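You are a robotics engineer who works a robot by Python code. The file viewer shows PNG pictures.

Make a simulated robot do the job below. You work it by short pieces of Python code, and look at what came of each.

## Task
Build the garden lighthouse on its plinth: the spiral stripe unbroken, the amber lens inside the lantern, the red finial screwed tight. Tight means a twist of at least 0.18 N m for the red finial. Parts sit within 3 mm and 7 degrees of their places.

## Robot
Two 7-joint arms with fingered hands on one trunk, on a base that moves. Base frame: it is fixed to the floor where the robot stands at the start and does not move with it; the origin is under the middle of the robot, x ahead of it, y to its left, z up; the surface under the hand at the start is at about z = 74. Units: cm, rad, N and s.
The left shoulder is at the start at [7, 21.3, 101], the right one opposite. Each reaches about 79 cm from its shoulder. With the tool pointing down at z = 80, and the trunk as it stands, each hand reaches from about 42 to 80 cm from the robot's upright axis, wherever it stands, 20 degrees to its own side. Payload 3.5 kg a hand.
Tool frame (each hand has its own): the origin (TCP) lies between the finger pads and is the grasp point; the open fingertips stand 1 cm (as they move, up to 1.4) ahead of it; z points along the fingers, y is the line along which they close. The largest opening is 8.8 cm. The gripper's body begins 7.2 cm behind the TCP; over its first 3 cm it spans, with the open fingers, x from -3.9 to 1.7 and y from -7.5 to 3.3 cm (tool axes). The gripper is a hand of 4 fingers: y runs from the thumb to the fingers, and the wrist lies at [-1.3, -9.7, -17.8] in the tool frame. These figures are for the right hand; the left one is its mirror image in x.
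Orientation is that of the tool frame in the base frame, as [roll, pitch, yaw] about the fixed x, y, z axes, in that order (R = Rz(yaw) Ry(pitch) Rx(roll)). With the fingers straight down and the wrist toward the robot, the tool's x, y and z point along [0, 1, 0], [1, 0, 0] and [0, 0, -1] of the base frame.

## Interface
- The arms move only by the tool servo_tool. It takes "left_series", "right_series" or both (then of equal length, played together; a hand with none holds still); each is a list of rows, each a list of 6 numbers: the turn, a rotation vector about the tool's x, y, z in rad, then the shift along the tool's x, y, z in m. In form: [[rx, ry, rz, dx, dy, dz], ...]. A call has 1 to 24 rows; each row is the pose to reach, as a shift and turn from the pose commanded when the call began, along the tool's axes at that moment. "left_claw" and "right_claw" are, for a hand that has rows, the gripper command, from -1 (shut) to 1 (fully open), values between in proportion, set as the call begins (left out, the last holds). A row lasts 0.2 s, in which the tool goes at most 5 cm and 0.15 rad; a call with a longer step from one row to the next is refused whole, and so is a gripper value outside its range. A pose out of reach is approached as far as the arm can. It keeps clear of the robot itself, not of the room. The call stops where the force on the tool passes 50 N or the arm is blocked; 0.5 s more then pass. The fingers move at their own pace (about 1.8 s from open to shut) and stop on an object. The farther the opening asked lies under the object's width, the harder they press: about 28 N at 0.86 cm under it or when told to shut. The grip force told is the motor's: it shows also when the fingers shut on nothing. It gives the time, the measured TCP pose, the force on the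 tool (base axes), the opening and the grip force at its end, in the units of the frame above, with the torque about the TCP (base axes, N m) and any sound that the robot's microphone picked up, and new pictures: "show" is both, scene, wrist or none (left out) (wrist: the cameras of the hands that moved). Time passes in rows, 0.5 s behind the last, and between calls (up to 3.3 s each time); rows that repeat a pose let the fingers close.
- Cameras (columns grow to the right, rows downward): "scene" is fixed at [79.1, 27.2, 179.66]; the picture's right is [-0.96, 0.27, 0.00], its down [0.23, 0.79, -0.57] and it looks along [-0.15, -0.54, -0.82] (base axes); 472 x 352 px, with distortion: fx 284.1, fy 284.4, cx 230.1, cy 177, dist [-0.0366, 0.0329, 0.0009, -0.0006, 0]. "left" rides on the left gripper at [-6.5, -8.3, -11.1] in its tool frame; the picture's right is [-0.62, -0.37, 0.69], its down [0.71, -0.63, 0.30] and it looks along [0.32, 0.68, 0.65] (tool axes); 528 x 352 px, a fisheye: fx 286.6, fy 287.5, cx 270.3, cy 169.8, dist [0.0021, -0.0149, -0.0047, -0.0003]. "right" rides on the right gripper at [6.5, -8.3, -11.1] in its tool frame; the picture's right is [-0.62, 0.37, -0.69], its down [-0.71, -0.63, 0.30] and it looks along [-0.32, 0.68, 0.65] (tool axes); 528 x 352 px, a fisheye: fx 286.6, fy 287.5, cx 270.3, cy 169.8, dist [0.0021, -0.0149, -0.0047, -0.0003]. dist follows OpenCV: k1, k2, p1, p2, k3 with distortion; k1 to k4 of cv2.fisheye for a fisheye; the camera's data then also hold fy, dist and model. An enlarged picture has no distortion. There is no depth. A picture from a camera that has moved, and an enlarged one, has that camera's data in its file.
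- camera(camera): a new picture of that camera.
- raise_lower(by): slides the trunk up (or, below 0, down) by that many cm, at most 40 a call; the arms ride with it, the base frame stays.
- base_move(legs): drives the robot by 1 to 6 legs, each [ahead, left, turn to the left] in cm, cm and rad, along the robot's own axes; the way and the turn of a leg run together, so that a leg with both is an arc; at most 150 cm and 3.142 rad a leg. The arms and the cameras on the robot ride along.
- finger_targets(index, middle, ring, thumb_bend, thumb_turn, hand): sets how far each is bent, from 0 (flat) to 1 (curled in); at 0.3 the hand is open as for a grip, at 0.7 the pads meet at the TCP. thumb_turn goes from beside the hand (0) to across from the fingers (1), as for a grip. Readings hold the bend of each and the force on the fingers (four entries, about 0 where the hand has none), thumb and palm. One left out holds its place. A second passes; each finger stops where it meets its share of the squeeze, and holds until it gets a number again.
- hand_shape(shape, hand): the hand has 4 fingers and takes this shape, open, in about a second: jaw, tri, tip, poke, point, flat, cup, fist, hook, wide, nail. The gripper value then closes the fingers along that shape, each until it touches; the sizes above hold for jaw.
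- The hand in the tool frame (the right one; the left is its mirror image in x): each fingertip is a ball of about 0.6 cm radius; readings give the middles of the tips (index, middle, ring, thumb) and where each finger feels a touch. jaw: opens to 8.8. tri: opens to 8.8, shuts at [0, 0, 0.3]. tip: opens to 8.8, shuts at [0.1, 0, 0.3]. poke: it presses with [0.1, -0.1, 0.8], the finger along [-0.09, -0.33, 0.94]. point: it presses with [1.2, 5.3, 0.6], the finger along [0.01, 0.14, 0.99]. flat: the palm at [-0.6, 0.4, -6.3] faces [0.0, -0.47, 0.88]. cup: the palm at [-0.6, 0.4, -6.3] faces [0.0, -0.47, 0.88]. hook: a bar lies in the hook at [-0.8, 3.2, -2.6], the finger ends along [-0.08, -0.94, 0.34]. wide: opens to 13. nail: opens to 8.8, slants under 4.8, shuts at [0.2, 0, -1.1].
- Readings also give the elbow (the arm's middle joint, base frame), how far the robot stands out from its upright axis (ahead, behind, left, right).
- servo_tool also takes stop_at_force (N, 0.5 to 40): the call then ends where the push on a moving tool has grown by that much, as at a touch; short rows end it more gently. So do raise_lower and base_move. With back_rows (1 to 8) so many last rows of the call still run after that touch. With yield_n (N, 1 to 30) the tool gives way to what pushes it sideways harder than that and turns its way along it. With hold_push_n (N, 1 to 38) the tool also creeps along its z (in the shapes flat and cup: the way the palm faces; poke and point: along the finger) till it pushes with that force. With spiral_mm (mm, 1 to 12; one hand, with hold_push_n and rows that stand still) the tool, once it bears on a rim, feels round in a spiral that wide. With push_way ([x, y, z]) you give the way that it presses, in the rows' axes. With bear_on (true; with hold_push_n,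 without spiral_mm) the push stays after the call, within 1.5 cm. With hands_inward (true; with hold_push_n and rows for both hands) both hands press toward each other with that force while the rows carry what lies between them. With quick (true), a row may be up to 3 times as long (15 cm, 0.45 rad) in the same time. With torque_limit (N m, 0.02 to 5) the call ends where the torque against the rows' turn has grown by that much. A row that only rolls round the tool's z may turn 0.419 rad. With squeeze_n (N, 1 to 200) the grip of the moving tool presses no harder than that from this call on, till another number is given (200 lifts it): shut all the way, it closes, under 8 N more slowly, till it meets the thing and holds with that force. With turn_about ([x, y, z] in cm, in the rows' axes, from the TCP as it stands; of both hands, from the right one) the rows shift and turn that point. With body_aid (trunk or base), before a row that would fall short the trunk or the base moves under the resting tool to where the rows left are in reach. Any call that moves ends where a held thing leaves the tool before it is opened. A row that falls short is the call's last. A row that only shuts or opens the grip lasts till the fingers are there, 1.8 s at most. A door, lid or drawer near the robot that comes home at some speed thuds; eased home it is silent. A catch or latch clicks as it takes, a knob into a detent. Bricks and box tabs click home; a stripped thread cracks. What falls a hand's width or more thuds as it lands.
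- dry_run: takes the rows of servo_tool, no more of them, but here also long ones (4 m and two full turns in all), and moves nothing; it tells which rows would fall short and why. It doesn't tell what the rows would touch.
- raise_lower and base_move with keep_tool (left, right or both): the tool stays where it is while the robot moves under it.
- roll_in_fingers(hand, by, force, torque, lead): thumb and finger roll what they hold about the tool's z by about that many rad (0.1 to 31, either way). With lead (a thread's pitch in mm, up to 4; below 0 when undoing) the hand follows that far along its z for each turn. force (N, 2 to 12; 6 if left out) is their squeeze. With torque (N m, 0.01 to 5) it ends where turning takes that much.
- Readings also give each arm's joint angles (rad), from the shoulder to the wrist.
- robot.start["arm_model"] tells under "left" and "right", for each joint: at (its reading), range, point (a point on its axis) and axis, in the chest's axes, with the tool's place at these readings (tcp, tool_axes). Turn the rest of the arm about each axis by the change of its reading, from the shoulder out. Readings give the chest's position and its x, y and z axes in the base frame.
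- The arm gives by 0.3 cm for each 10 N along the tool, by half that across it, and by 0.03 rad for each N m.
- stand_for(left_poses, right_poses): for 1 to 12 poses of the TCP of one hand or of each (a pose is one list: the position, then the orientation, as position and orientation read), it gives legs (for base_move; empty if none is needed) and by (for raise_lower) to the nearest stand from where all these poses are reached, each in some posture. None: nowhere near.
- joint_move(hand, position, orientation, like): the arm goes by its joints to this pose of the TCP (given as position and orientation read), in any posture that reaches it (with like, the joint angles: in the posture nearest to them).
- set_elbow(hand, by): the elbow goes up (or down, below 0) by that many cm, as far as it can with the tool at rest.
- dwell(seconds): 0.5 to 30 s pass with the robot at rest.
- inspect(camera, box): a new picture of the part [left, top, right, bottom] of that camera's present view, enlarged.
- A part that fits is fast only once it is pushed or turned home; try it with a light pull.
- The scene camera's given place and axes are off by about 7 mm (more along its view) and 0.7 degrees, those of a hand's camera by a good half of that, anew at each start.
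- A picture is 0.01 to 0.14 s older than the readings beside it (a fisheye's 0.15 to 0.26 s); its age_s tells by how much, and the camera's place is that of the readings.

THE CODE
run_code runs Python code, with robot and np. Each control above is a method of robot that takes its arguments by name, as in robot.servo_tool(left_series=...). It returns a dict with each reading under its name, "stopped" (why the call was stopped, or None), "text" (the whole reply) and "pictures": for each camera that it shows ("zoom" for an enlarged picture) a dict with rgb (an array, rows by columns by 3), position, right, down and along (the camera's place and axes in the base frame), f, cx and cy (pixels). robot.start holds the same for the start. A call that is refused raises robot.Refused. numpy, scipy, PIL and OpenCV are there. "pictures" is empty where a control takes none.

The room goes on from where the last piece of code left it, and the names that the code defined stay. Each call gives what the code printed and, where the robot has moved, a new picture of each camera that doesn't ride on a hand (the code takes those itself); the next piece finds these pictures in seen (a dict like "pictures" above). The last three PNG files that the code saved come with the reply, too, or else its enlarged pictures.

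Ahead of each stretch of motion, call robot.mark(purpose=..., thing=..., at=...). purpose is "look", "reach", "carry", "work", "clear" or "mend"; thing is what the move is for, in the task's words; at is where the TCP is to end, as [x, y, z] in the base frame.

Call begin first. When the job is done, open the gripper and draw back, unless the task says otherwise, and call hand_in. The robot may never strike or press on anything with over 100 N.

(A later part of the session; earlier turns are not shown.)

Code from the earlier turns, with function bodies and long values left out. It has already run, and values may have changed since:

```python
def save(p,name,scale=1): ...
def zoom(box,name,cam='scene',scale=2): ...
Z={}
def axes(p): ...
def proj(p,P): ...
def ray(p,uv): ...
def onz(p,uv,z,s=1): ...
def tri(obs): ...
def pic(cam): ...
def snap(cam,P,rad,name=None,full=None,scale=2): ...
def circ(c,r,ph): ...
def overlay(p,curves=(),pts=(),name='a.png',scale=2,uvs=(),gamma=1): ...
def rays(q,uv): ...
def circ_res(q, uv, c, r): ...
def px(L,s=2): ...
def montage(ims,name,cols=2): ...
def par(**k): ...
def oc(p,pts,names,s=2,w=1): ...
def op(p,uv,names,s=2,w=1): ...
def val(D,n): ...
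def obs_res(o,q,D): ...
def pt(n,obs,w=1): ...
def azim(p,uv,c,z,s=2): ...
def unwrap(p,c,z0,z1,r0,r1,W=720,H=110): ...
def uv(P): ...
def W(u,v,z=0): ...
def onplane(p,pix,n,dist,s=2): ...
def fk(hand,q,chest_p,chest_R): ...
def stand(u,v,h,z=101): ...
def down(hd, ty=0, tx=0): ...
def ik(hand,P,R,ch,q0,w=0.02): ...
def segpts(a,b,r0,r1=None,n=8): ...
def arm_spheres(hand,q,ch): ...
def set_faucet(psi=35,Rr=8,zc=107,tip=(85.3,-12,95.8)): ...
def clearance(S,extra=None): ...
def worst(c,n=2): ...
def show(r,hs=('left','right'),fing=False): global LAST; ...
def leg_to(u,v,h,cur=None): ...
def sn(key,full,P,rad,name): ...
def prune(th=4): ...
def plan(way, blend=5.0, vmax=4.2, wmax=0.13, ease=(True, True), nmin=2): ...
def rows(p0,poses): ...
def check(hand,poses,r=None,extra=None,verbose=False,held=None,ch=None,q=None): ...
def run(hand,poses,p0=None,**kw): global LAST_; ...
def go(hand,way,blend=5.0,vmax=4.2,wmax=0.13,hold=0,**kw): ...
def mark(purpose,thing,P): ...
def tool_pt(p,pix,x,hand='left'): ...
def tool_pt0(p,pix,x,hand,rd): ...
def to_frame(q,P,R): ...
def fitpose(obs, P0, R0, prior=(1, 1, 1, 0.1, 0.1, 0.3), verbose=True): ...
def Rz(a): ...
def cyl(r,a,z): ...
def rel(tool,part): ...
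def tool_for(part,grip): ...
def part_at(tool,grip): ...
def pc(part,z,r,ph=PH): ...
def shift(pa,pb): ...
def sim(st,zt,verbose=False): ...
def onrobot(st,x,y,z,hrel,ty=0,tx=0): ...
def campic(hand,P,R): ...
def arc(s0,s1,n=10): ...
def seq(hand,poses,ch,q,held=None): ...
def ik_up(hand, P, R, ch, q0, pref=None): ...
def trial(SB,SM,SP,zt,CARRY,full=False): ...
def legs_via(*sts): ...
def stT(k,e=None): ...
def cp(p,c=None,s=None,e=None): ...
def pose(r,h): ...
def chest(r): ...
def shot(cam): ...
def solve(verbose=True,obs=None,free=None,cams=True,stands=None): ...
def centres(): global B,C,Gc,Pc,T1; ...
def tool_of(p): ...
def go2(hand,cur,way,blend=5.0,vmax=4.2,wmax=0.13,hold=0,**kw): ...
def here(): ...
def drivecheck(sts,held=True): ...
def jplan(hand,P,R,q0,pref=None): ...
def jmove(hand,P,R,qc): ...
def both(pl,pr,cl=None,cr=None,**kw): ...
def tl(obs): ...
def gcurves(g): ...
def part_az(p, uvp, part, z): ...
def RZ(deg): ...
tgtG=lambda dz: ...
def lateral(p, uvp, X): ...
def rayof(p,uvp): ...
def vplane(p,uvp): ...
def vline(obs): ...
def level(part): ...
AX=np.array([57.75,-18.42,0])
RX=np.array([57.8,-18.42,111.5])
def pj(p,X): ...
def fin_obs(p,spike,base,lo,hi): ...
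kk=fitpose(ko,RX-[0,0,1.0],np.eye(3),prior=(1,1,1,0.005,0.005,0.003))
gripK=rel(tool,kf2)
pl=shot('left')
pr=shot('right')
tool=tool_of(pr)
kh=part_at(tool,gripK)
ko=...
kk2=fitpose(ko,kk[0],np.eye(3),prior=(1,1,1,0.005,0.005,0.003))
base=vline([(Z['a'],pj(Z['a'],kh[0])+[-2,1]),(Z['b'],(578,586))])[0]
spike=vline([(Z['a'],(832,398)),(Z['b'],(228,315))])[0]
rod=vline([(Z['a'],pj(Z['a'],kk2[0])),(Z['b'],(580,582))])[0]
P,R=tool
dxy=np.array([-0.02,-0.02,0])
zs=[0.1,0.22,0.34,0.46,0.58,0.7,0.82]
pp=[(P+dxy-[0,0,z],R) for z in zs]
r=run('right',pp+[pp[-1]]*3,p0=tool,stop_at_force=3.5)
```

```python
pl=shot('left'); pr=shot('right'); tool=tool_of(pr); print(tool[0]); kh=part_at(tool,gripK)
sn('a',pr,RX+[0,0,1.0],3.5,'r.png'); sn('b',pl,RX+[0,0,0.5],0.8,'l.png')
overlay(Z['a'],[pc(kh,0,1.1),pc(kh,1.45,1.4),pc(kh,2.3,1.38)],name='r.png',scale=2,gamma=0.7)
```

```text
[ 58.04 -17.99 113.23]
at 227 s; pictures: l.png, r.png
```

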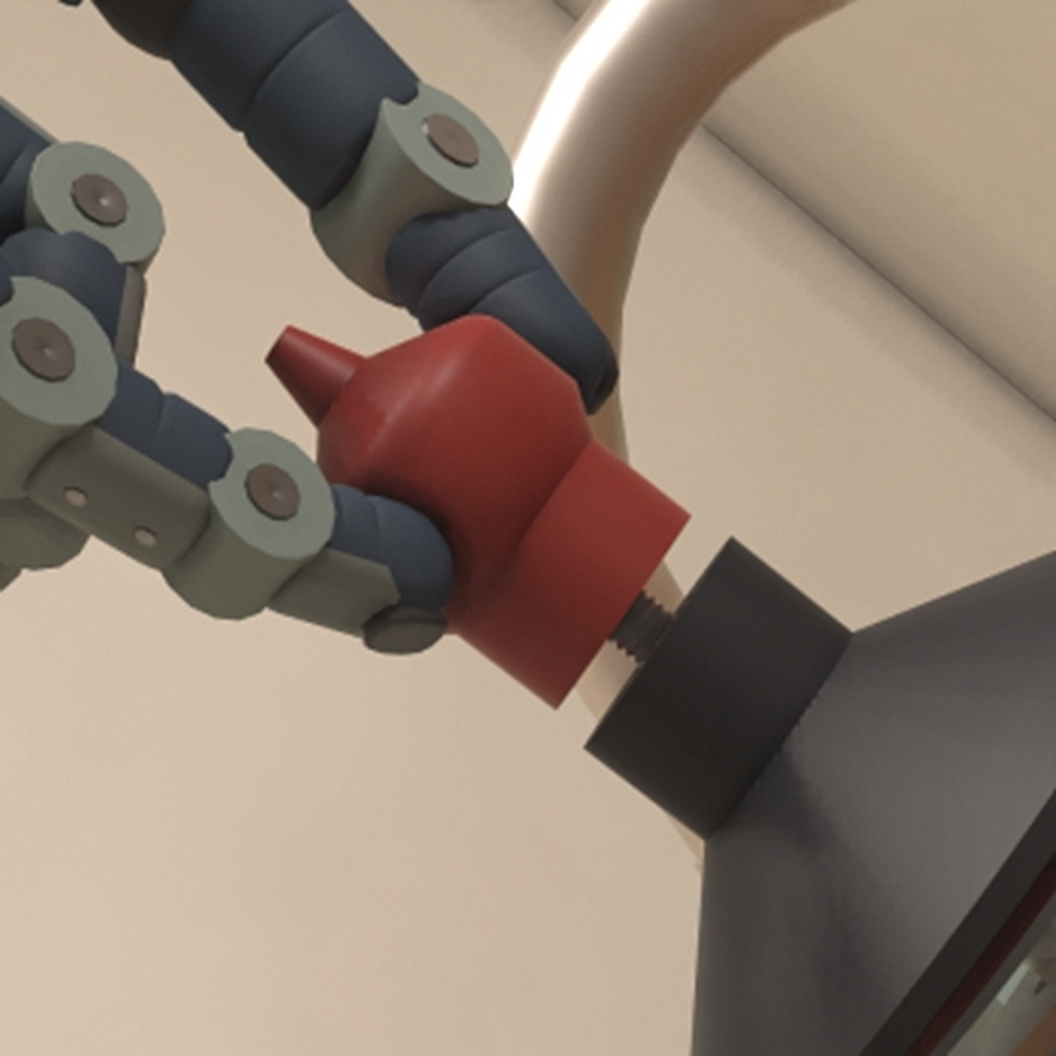

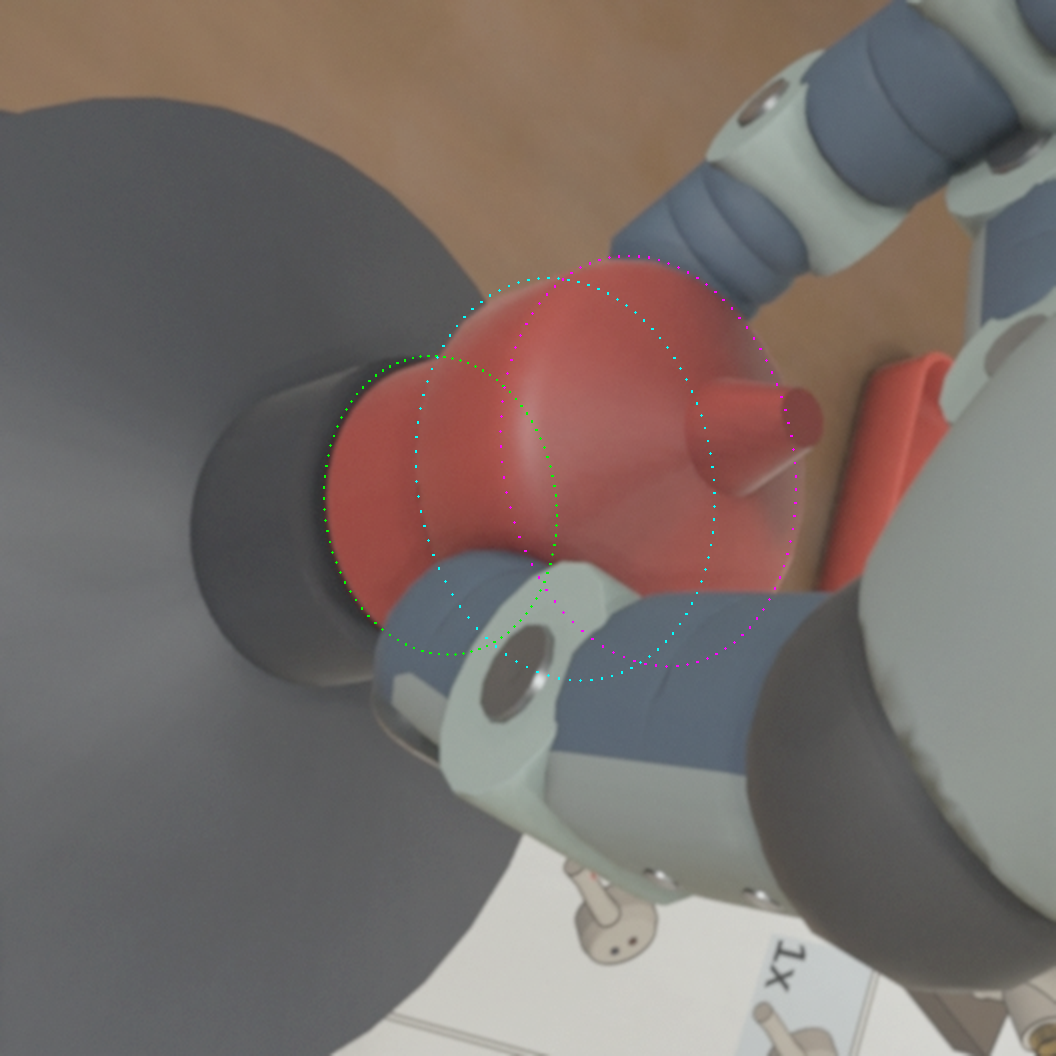

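```python
mark('work','red finial',tool[0]-[0,0,0.43])
r=robot.roll_in_fingers(hand='right',by=6.3,force=6,torque=0.08,lead=1.2); show(r,('right',),True); print(r['text'][-700:])
```

```text
t 247.9 stopped: None base [ 9.59 15.83] -0.3 chest z 116.81 {}
  right uv [ 58.52  15.98 113.03] hd 84.8 z [-0. -0. -1.] F [-0.1, -0.9, 0.3] M [-0.02, 0.0, 0.04] w 3.03 grip 0.0 q [2.581, -0.056, 0.152, 1.475, -0.84, -0.73, -0.635] elb [ 34.54  -3.54 140.04]
   tips [[0.52, 1.97, 0.46], [-0.74, -0.2, -4.29], [-2.17, -0.48, -4.98], [-0.45, -2.25, 0.27]] bend [0.58, 0.96, 0.98, 0.55, 1.0] ff [0.1, 0.1, 0.0, 0.0, 0.0, 0.1] {}
.9, 0.3]
right_moment: [-0.02, 0.0, 0.04]
right_gripper_width: 3.03
right_finger_force: 0.0
right_shape: tip
right_bend: [0.58, 0.96, 0.98, 0.55, 1.0]
right_finger forces: [0.1, 0.1, 0.0, 0.0, 0.0, 0.1]
right_fingertips: [[0.52, 1.97, 0.46], [-0.74, -0.2, -4.29], [-2.17, -0.48, -4.98], [-0.45, -2.25, 0.27]]
right_joint angles: [2.581, -0.056, 0.152, 1.475, -0.84, -0.73, -0.635]
right_elbow: [27.21, -21.57, 140.04]
trunk travel left (down, up): [-73.2, 10.8]
robot x, y, heading: [16.6, 8.19, -0.573]
stands out: [55.0, 26.5, 48.2, 26.8]
chest position: [16.82, 8.04, 116.81]
chest axes: [[0.841, -0.541, -0.0027], [0.541, 0.841, -0.0011], [0.0029, -0.0005, 1.0]]
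fingers rolled: 6.266
strokes: 10
at 248 s; pictures: scene
```

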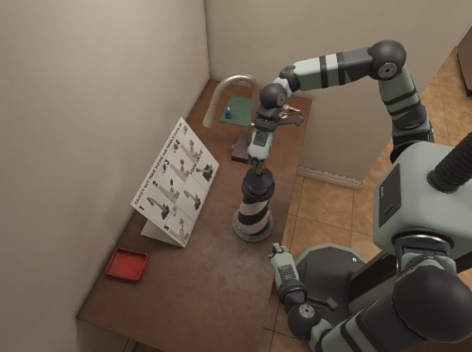

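```python
pl=shot('left'); pr=shot('right'); tool=tool_of(pr); print(tool[0])
sn('a',pr,RX+[0,0,1.0],3.5,'r.png'); sn('b',pl,RX+[0,0,0.5],0.8,'l.png')
```

```text
[ 58.09 -18.12 112.97]
at 248 s; pictures: r.png, l.png
```

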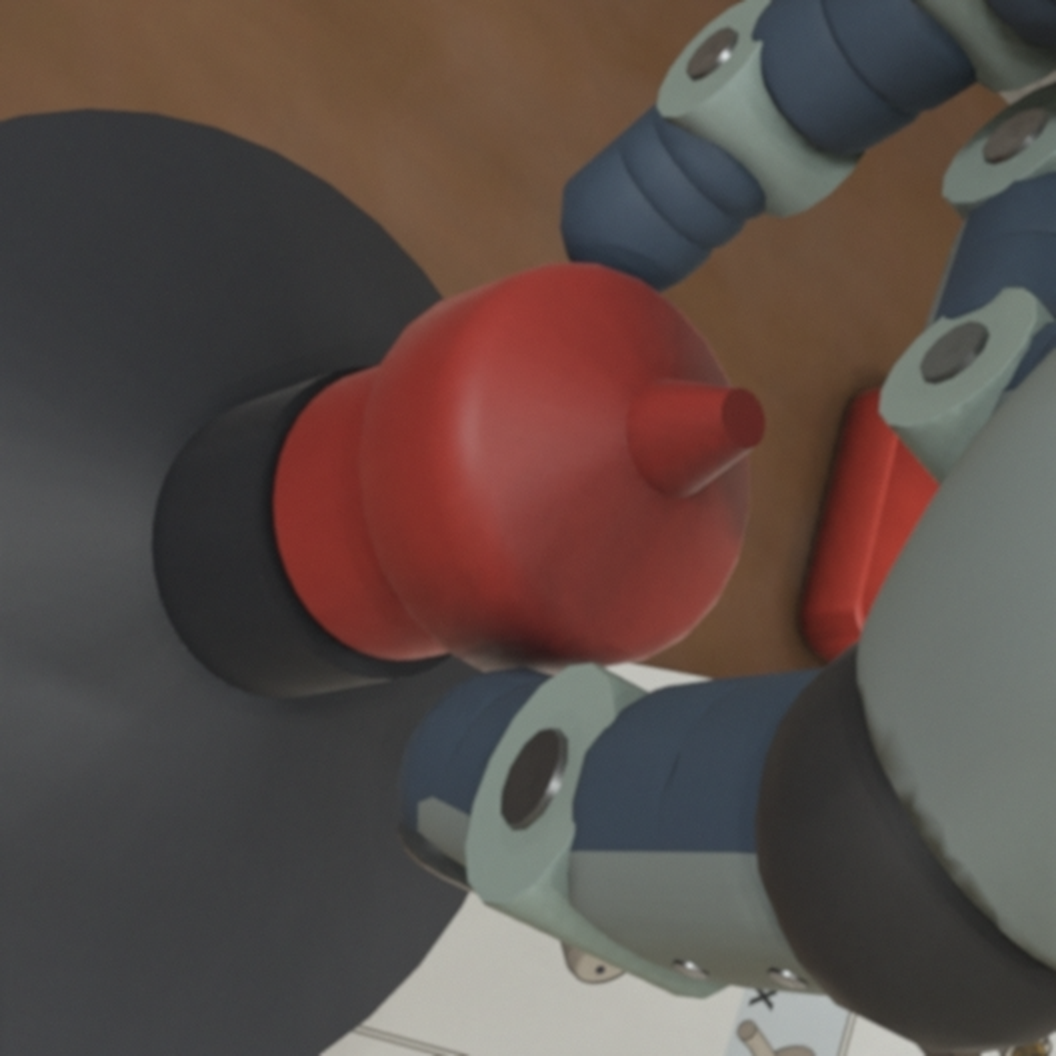

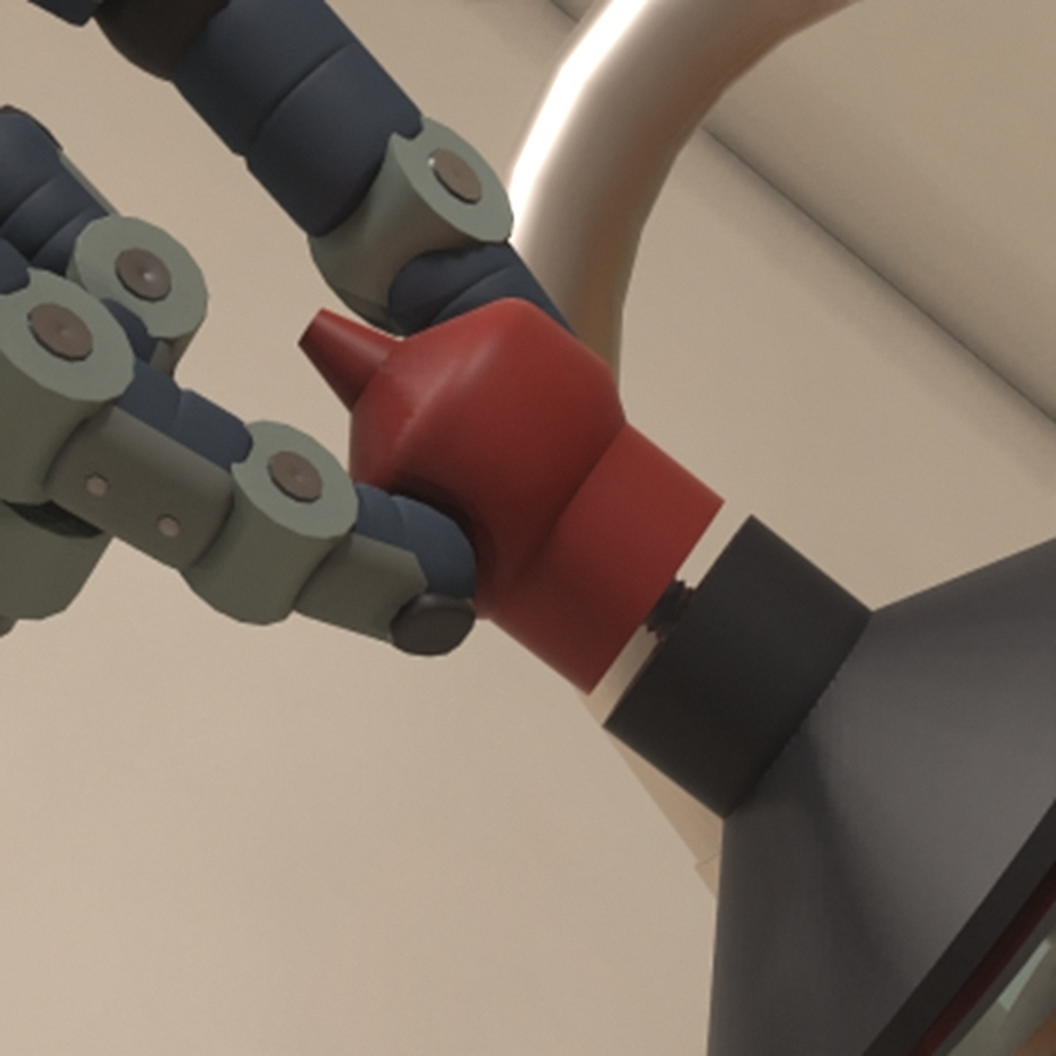

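```python
sn('rl2',pl,RX+[0,0,-3],6.5,'l.png')
from PIL import Image
A=Z['rl']['rgb'].astype(float); B=Z['rl2']['rgb'].astype(float)
M=np.stack([A.mean(2),B.mean(2),B.mean(2)],2); M=255*(M/255)**0.6
Image.fromarray(M.astype(np.uint8)).resize((1056,1056),Image.LANCZOS).save('d.png')
sn('t_hi',pl,AX+[0,0,96],8,'l2.png'); sn('t_lo',pl,AX+[0,0,82],10,'l3.png')
```

```text
at 248 s; pictures: d.png, l2.png, l3.png
```

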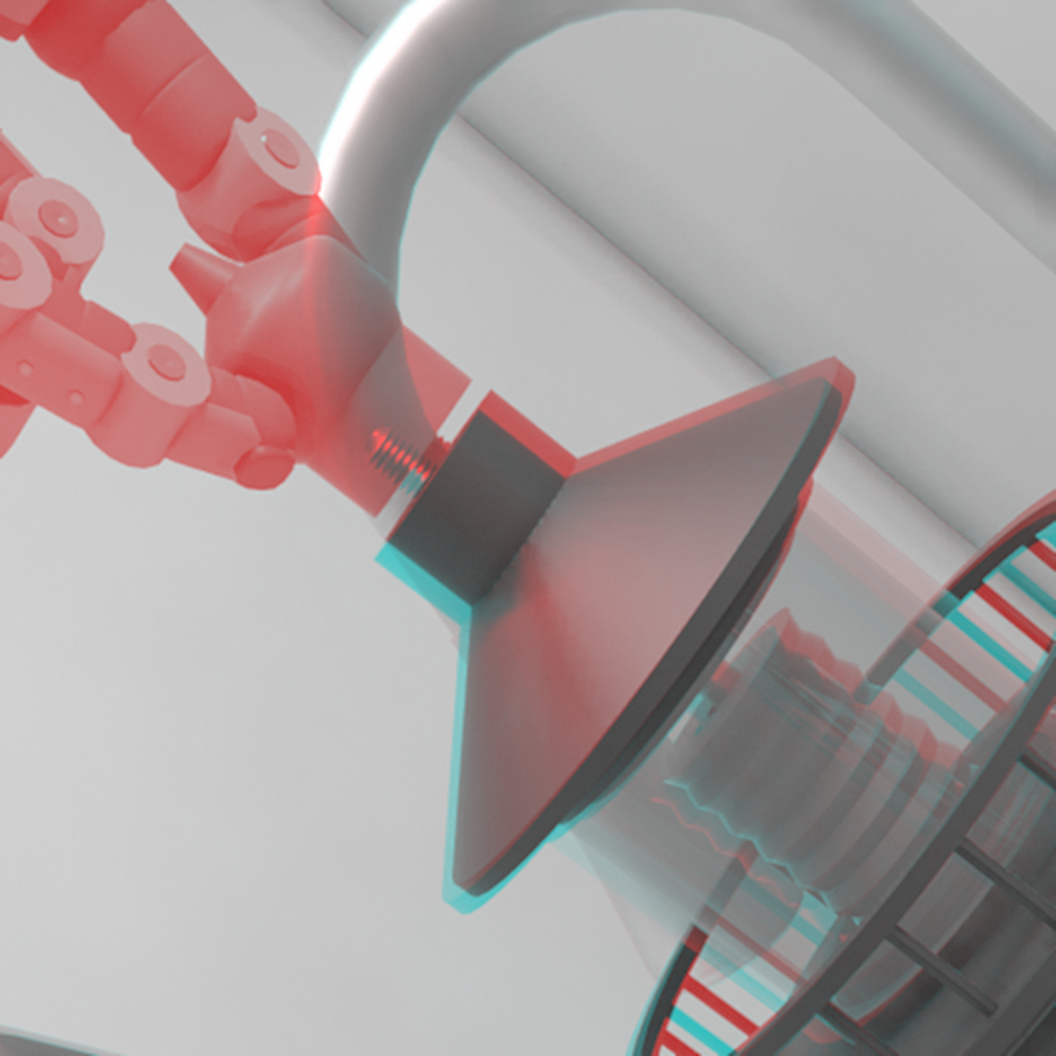

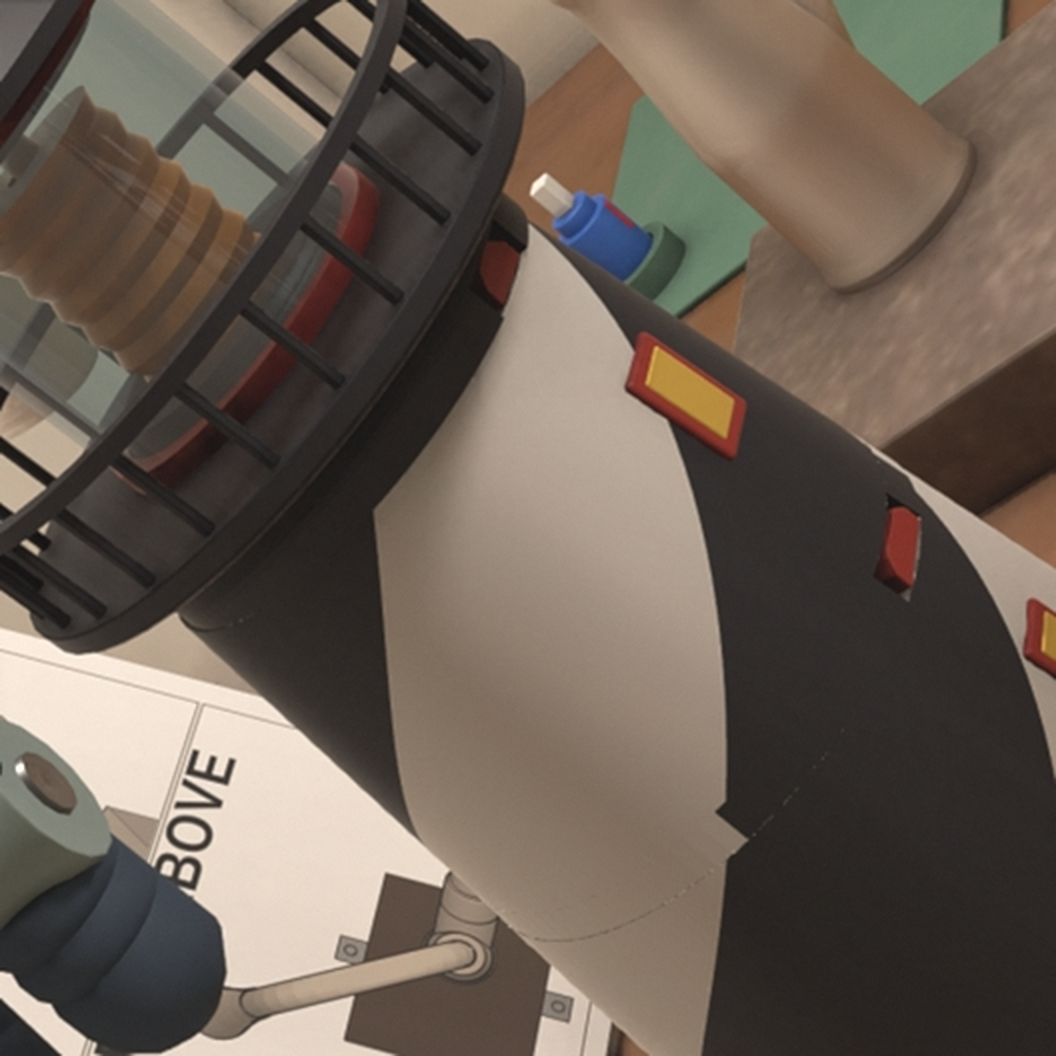

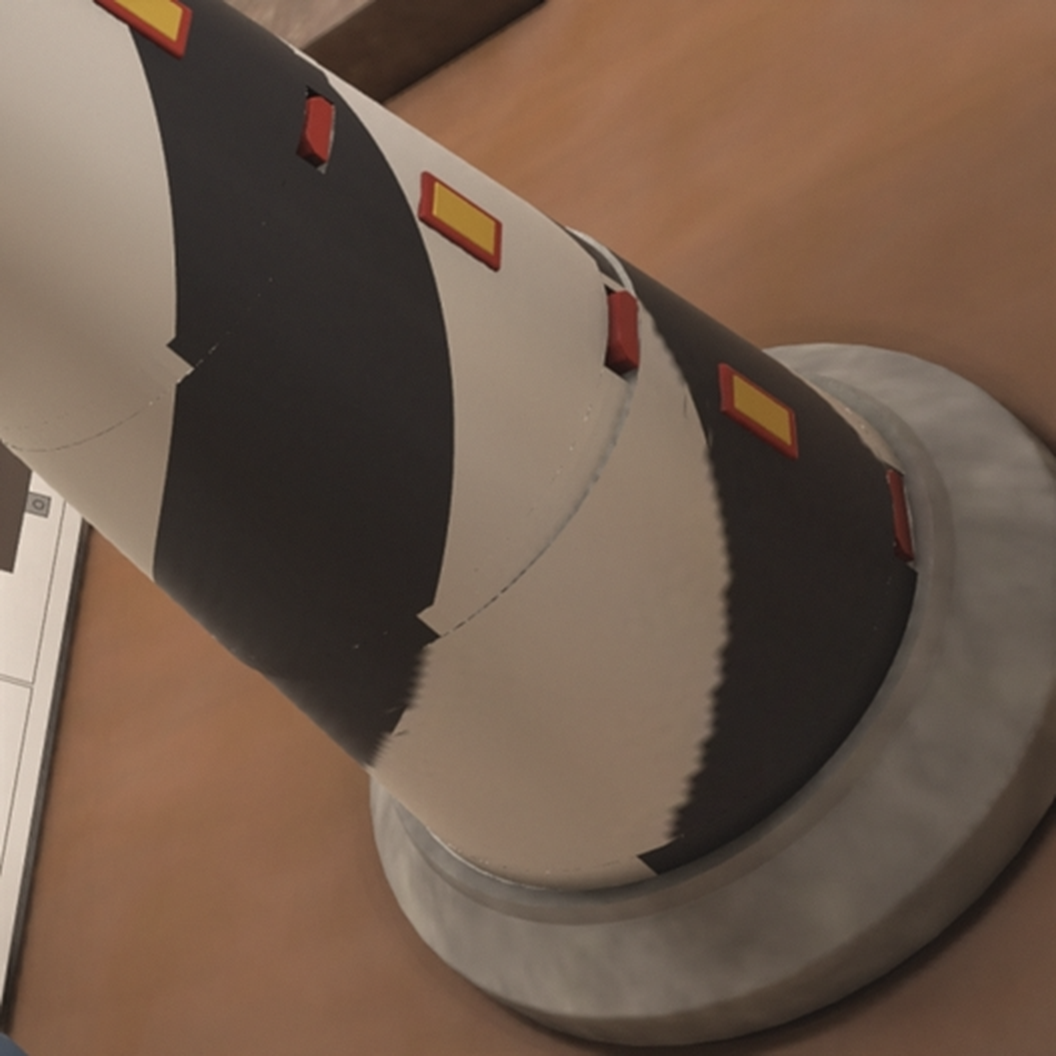

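```python
mark('work','red finial',tool[0]-[0,0,0.28])
r=robot.roll_in_fingers(hand='right',by=14,force=6,torque=0.08,lead=1.5); show(r,('right',),True); print(r['text'][-420:])
```

```text
t 294.2 stopped: the twist at the wrist rose to the torque asked for base [ 9.59 15.83] -0.3 chest z 116.81 {}
  right uv [ 58.61  16.08 112.59] hd 84.8 z [-0. -0. -1.] F [-0.7, 0.1, -0.2] M [0.04, 0.03, 0.0] w 2.91 grip 0.0 q [2.58, -0.061, 0.148, 1.482, -0.838, -0.721, -0.642] elb [ 34.3   -3.58 140.18]
   tips [[-0.06, 2.01, 0.38], [-0.74, -0.2, -4.29], [-2.07, -0.5, -4.91], [-0.06, -2.48, 0.2]] bend [0.56, 0.96, 0.97, 0.55, 1.0] ff [0.0, 0.0, 0.0, 0.0, 0.0, 0.0] {}
48, 1.482, -0.838, -0.721, -0.642]
right_elbow: [26.99, -21.47, 140.18]
trunk travel left (down, up): [-73.2, 10.8]
robot x, y, heading: [16.6, 8.19, -0.573]
stands out: [55.0, 26.5, 48.2, 26.8]
chest position: [16.82, 8.03, 116.81]
chest axes: [[0.8411, -0.5409, -0.0028], [0.5409, 0.8411, -0.0011], [0.0029, -0.0006, 1.0]]
fingers rolled: 13.352
strokes: 22
stopped: the twist at the wrist rose to the torque asked for
at 294 s; pictures: scene
```

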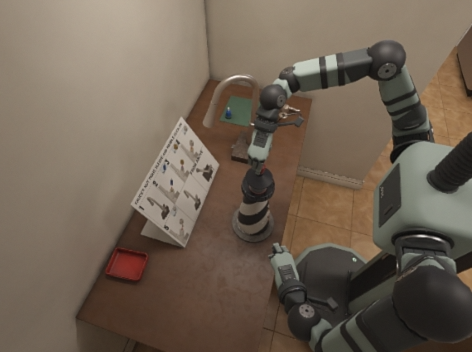

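```python
pl=shot('left'); pr=shot('right'); tool=tool_of(pr); print(tool[0])
sn('a',pr,RX+[0,0,1.0],3.5,'r.png'); sn('b',pl,RX+[0,0,0.5],0.8,'l.png')
sn('t_hi2',pl,AX+[0,0,96],8,'l2.png')
```

```text
[ 58.03 -18.02 112.72]
at 294 s; pictures: r.png, l.png, l2.png
```

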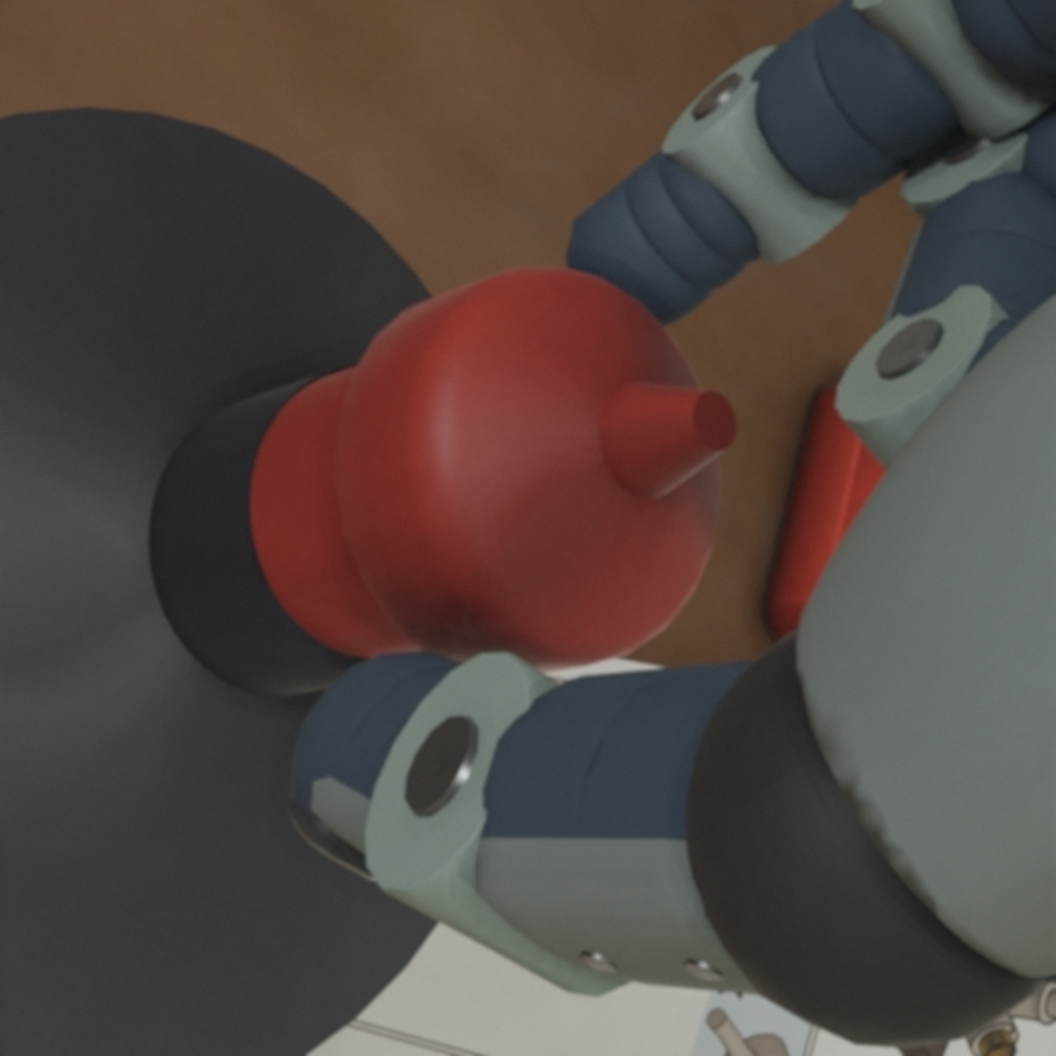

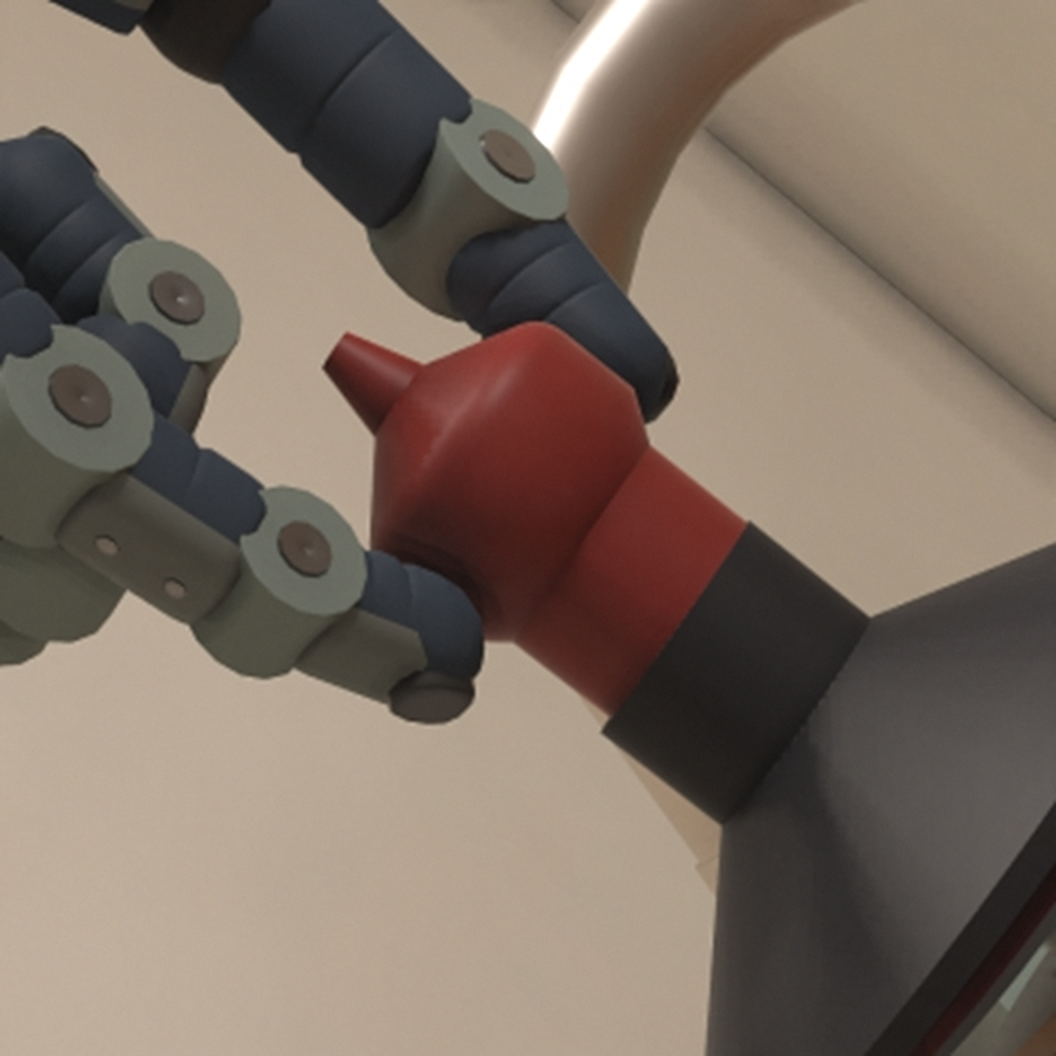

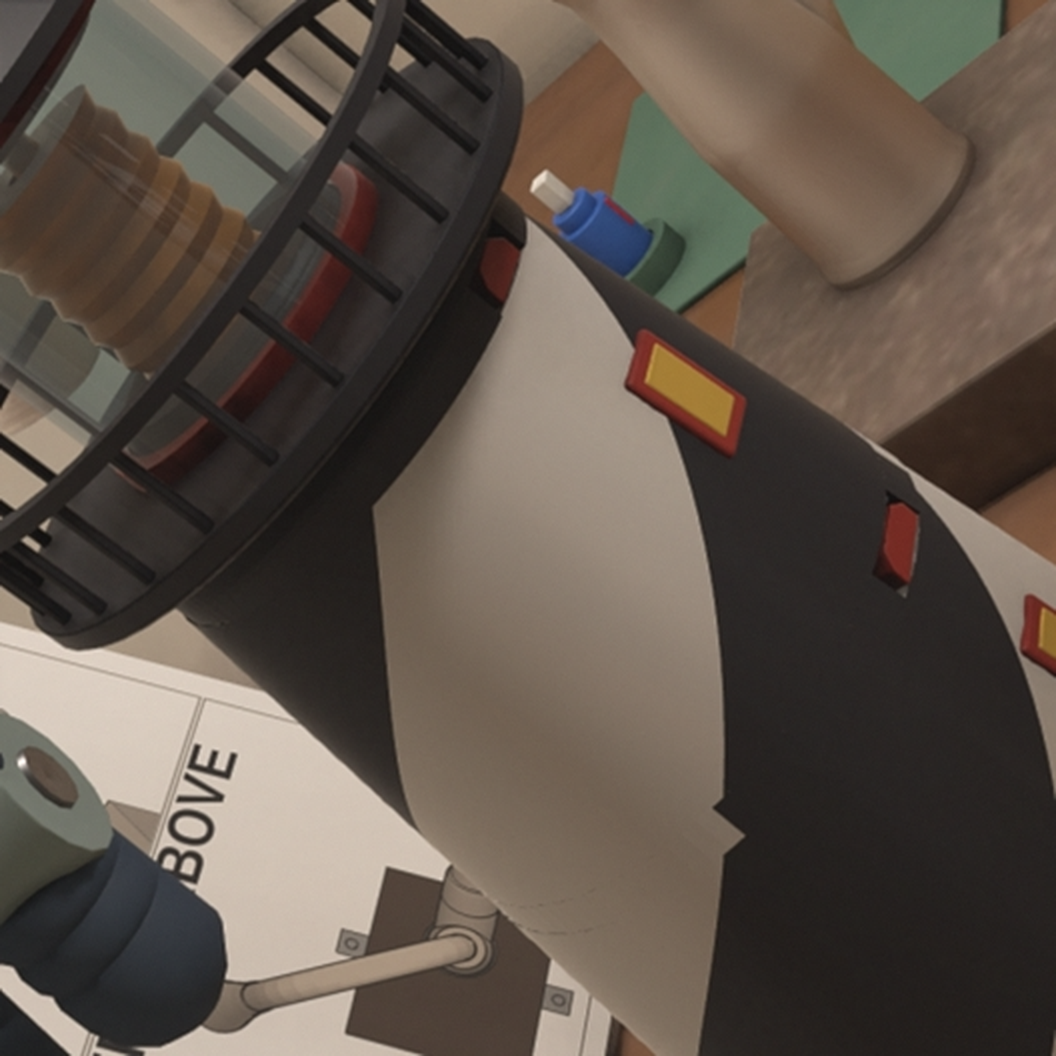

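```python
mark('work','red finial',tool[0])
r=robot.roll_in_fingers(hand='right',by=2.5,force=12,torque=0.24,lead=1.5); show(r,('right',),True); print(r['text'][-620:])
```

```text
t 309.4 stopped: None base [ 9.59 15.83] -0.3 chest z 116.81 {}
  right uv [ 58.54  15.93 112.51] hd 84.8 z [-0. -0. -1.] F [0.7, -0.8, 0.7] M [-0.01, 0.0, -0.02] w 3.09 grip 0.2 q [2.58, -0.061, 0.147, 1.484, -0.838, -0.719, -0.646] elb [ 34.3   -3.58 140.18]
   tips [[0.59, 1.93, 0.28], [-0.74, -0.2, -4.29], [-2.09, -0.5, -4.97], [-0.61, -2.25, 0.14]] bend [0.58, 0.96, 0.97, 0.56, 1.0] ff [0.0, 0.0, 0.1, 0.1, 0.1, 0.0] {}
rce: 0.2
right_shape: tip
right_bend: [0.58, 0.96, 0.97, 0.56, 1.0]
right_finger forces: [0.0, 0.0, 0.1, 0.1, 0.1, 0.0]
right_fingertips: [[0.59, 1.93, 0.28], [-0.74, -0.2, -4.29], [-2.09, -0.5, -4.97], [-0.61, -2.25, 0.14]]
right_joint angles: [2.58, -0.061, 0.147, 1.484, -0.838, -0.719, -0.646]
right_elbow: [26.99, -21.47, 140.18]
trunk travel left (down, up): [-73.2, 10.8]
robot x, y, heading: [16.6, 8.19, -0.573]
stands out: [54.9, 26.5, 48.2, 26.8]
chest position: [16.82, 8.04, 116.81]
chest axes: [[0.8411, -0.5409, -0.0028], [0.5409, 0.8411, -0.0011], [0.0029, -0.0006, 1.0]]
fingers rolled: 2.461
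strokes: 6
at 309 s; pictures: scene
```

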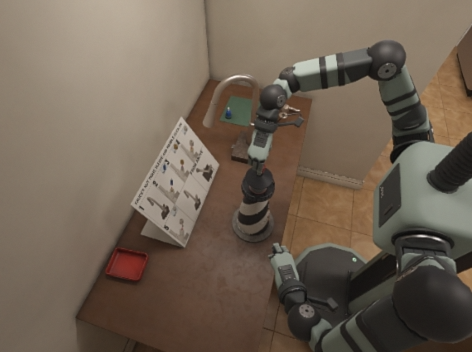

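```python
pl=shot('left'); pr=shot('right'); tool=tool_of(pr); print(tool[0])
sn('b',pl,RX+[0,0,-2],6.5,'l.png')
sn('t_hi3',pl,AX+[0,0,96],8,'l2.png'); sn('t_lo3',pl,AX+[0,0,82],10,'l3.png')
```

```text
[ 58.12 -18.03 112.66]
at 309 s; pictures: l.png, l2.png, l3.png
```

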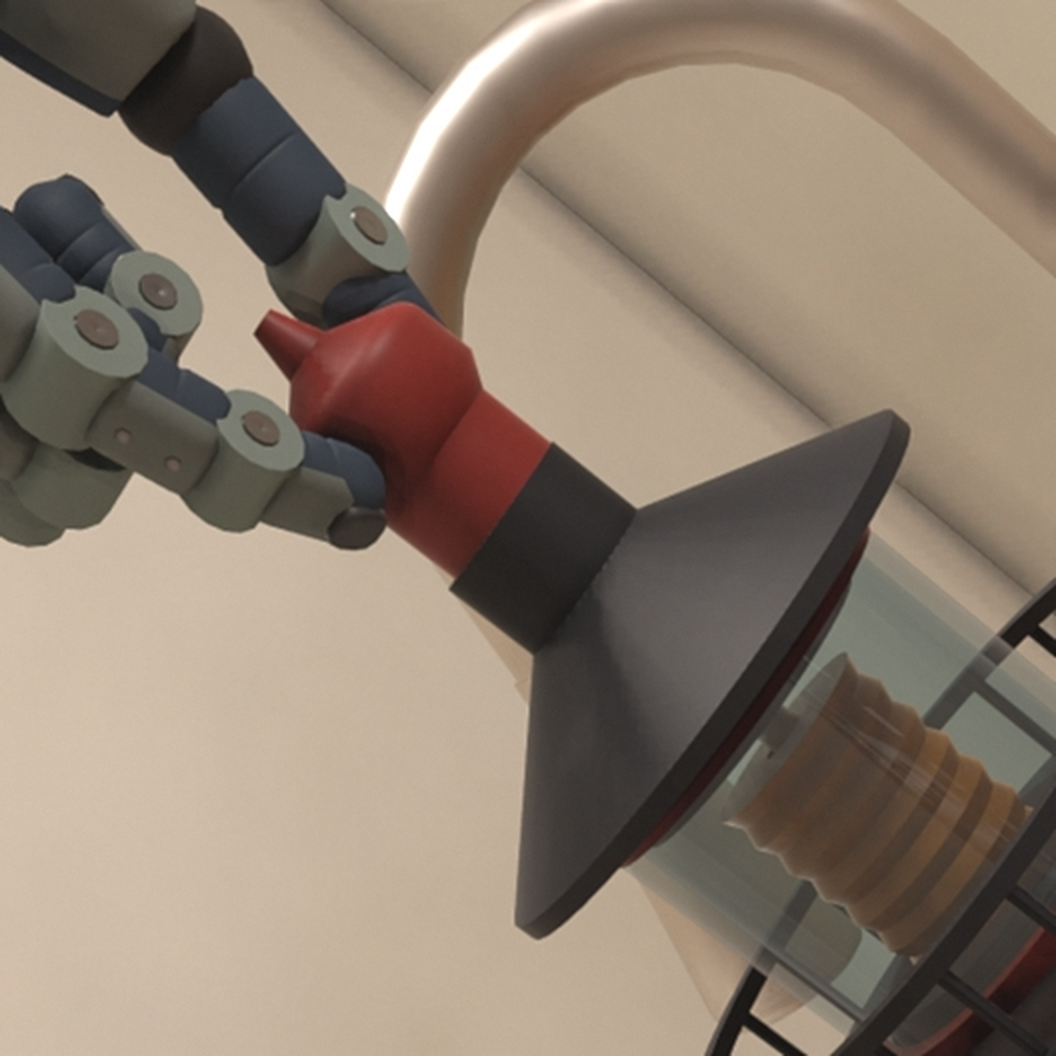

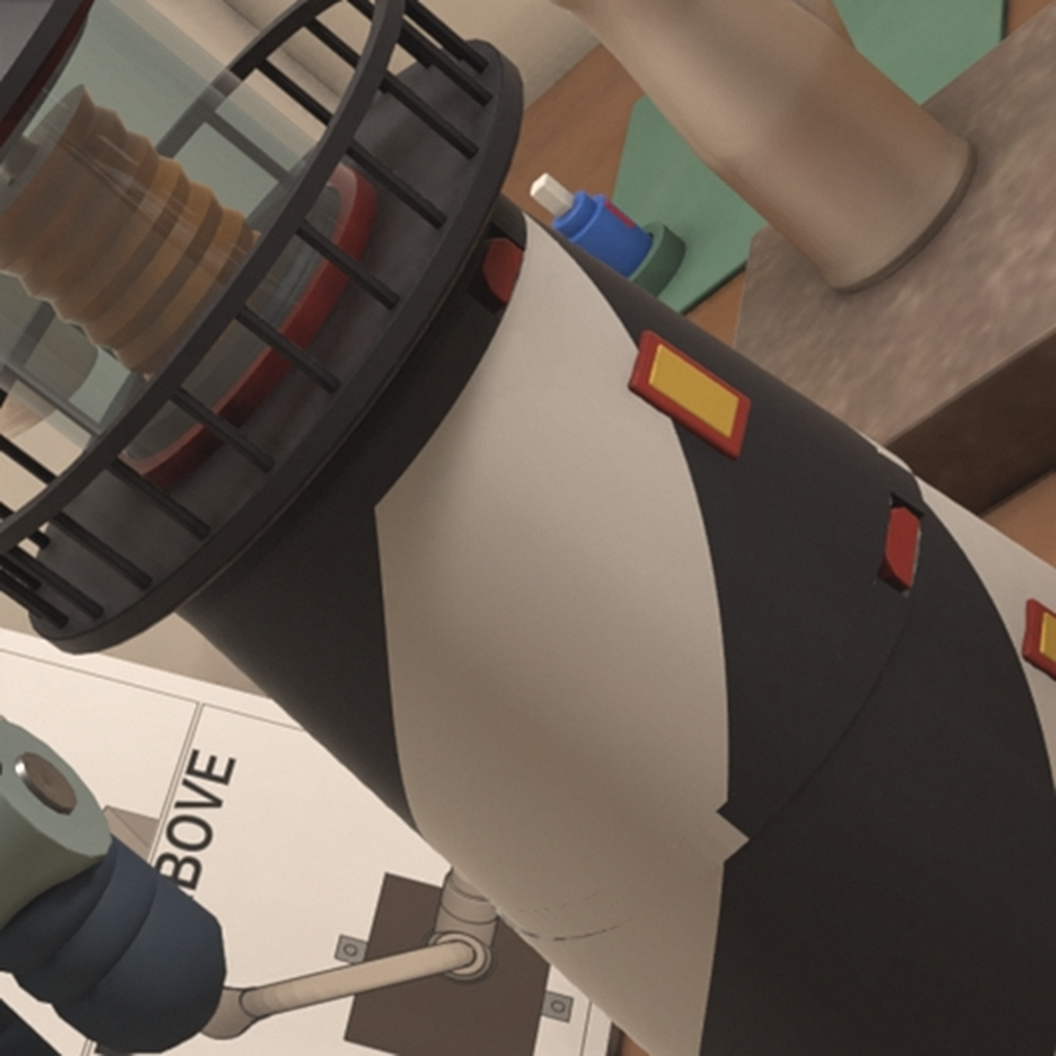

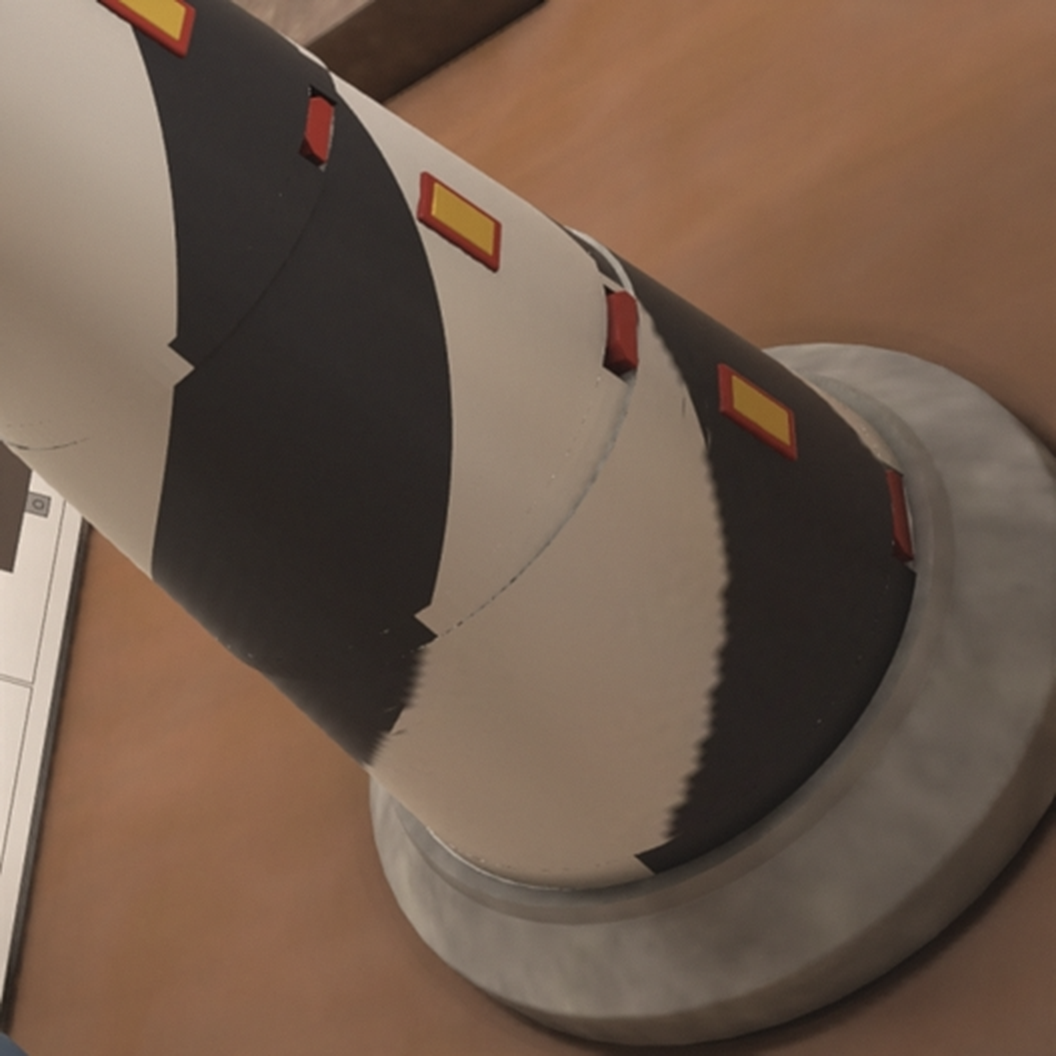

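```python
print([k for k in r.keys()])
r=robot.roll_in_fingers(hand='right',by=2.5,force=12,torque=0.24,lead=1.5); show(r,('right',),True); print(r['text'][-330:])
```

```text
['stopped', 'text', 'clock', 'left_position', 'left_orientation', 'left_contact_force', 'left_mean force', 'left_moment', 'left_gripper_width', 'left_finger_force', 'left_shape', 'left_bend', 'left_finger forces', 'left_fingertips', 'left_joint angles', 'left_elbow', 'right_position', 'right_orientation', 'right_contact_force', 'right_mean force', 'right_moment', 'right_gripper_width', 'right_finger_force', 'right_shape', 'right_bend', 'right_finger forces', 'right_fingertips', 'right_joint angles', 'right_elbow', 'trunk travel left (down, up)', 'robot x, y, heading', 'stands out', 'chest position', 'chest axes', 'fingers rolled', 'strokes', 'pictures']
t 324.7 stopped: None base [ 9.58 15.83] -0.3 chest z 116.81 {}
  right uv [ 58.57  15.96 112.53] hd 84.8 z [-0. -0. -1.] F [0.4, -0.6, 0.3] M [-0.02, -0.01, -0.02] w 2.76 grip 0.0 q [2.58, -0.061, 0.147, 1.485, -0.838, -0.717, -0.646] elb [ 34.81  -3.29 139.95]
   tips [[0.59, 1.93, 0.28], [-0.74, -0.2, -4.29], [-2.11, -0.48, -4.89], [-0.61, -2.32, 0.32]] bend [0.58, 0.95, 0.97, 0.59, 1.0] ff [0.0, 0.0, 0.1, 0.0, 0.0, 0.0] {}
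17, -0.646]
right_elbow: [27.57, -21.5, 139.95]
trunk travel left (down, up): [-73.2, 10.8]
robot x, y, heading: [16.59, 8.19, -0.573]
stands out: [54.9, 26.5, 48.2, 26.8]
chest position: [16.82, 8.04, 116.81]
chest axes: [[0.841, -0.541, -0.0027], [0.541, 0.841, -0.0012], [0.0029, -0.0005, 1.0]]
fingers rolled: 2.478
strokes: 6
at 325 s; pictures: scene
```

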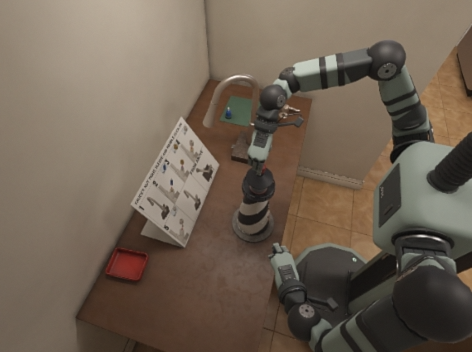

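```python
r=robot.servo_tool(right_series=[[0]*6]*2,right_claw=-1,squeeze_n=26); show(r,('right',),True)
pl=shot('left'); pr=shot('right'); tool=tool_of(pr)
sn('a',pr,RX+[0,0,1.0],3.5,'r.png'); sn('b',pl,RX+[0,0,0.5],0.8,'l.png')
```

```text
t 326.4 stopped: None base [ 9.59 15.83] -0.3 chest z 116.81 {}
  right uv [ 58.59  15.96 112.56] hd 84.8 z [-0. -0. -1.] F [1.7, 0.2, 0.7] M [0.0, 0.02, 0.04] w 1.67 grip 25.9 q [2.58, -0.061, 0.147, 1.484, -0.838, -0.717, -0.646] elb [ 34.81  -3.29 139.95]
   tips [[0.04, 1.52, 0.33], [-0.71, -0.28, -4.61], [-2.13, -0.6, -5.23], [-0.14, -1.65, 0.32]] bend [0.62, 0.99, 0.99, 0.6, 1.0] ff [25.5, 0.0, 0.1, 0.0, 25.8, 0.1] {'right_touch': [[0.11, 1.17, 0.32], None, None, [0.06, -1.37, 0.31]]}
at 326 s; pictures: scene, r.png, l.png
```

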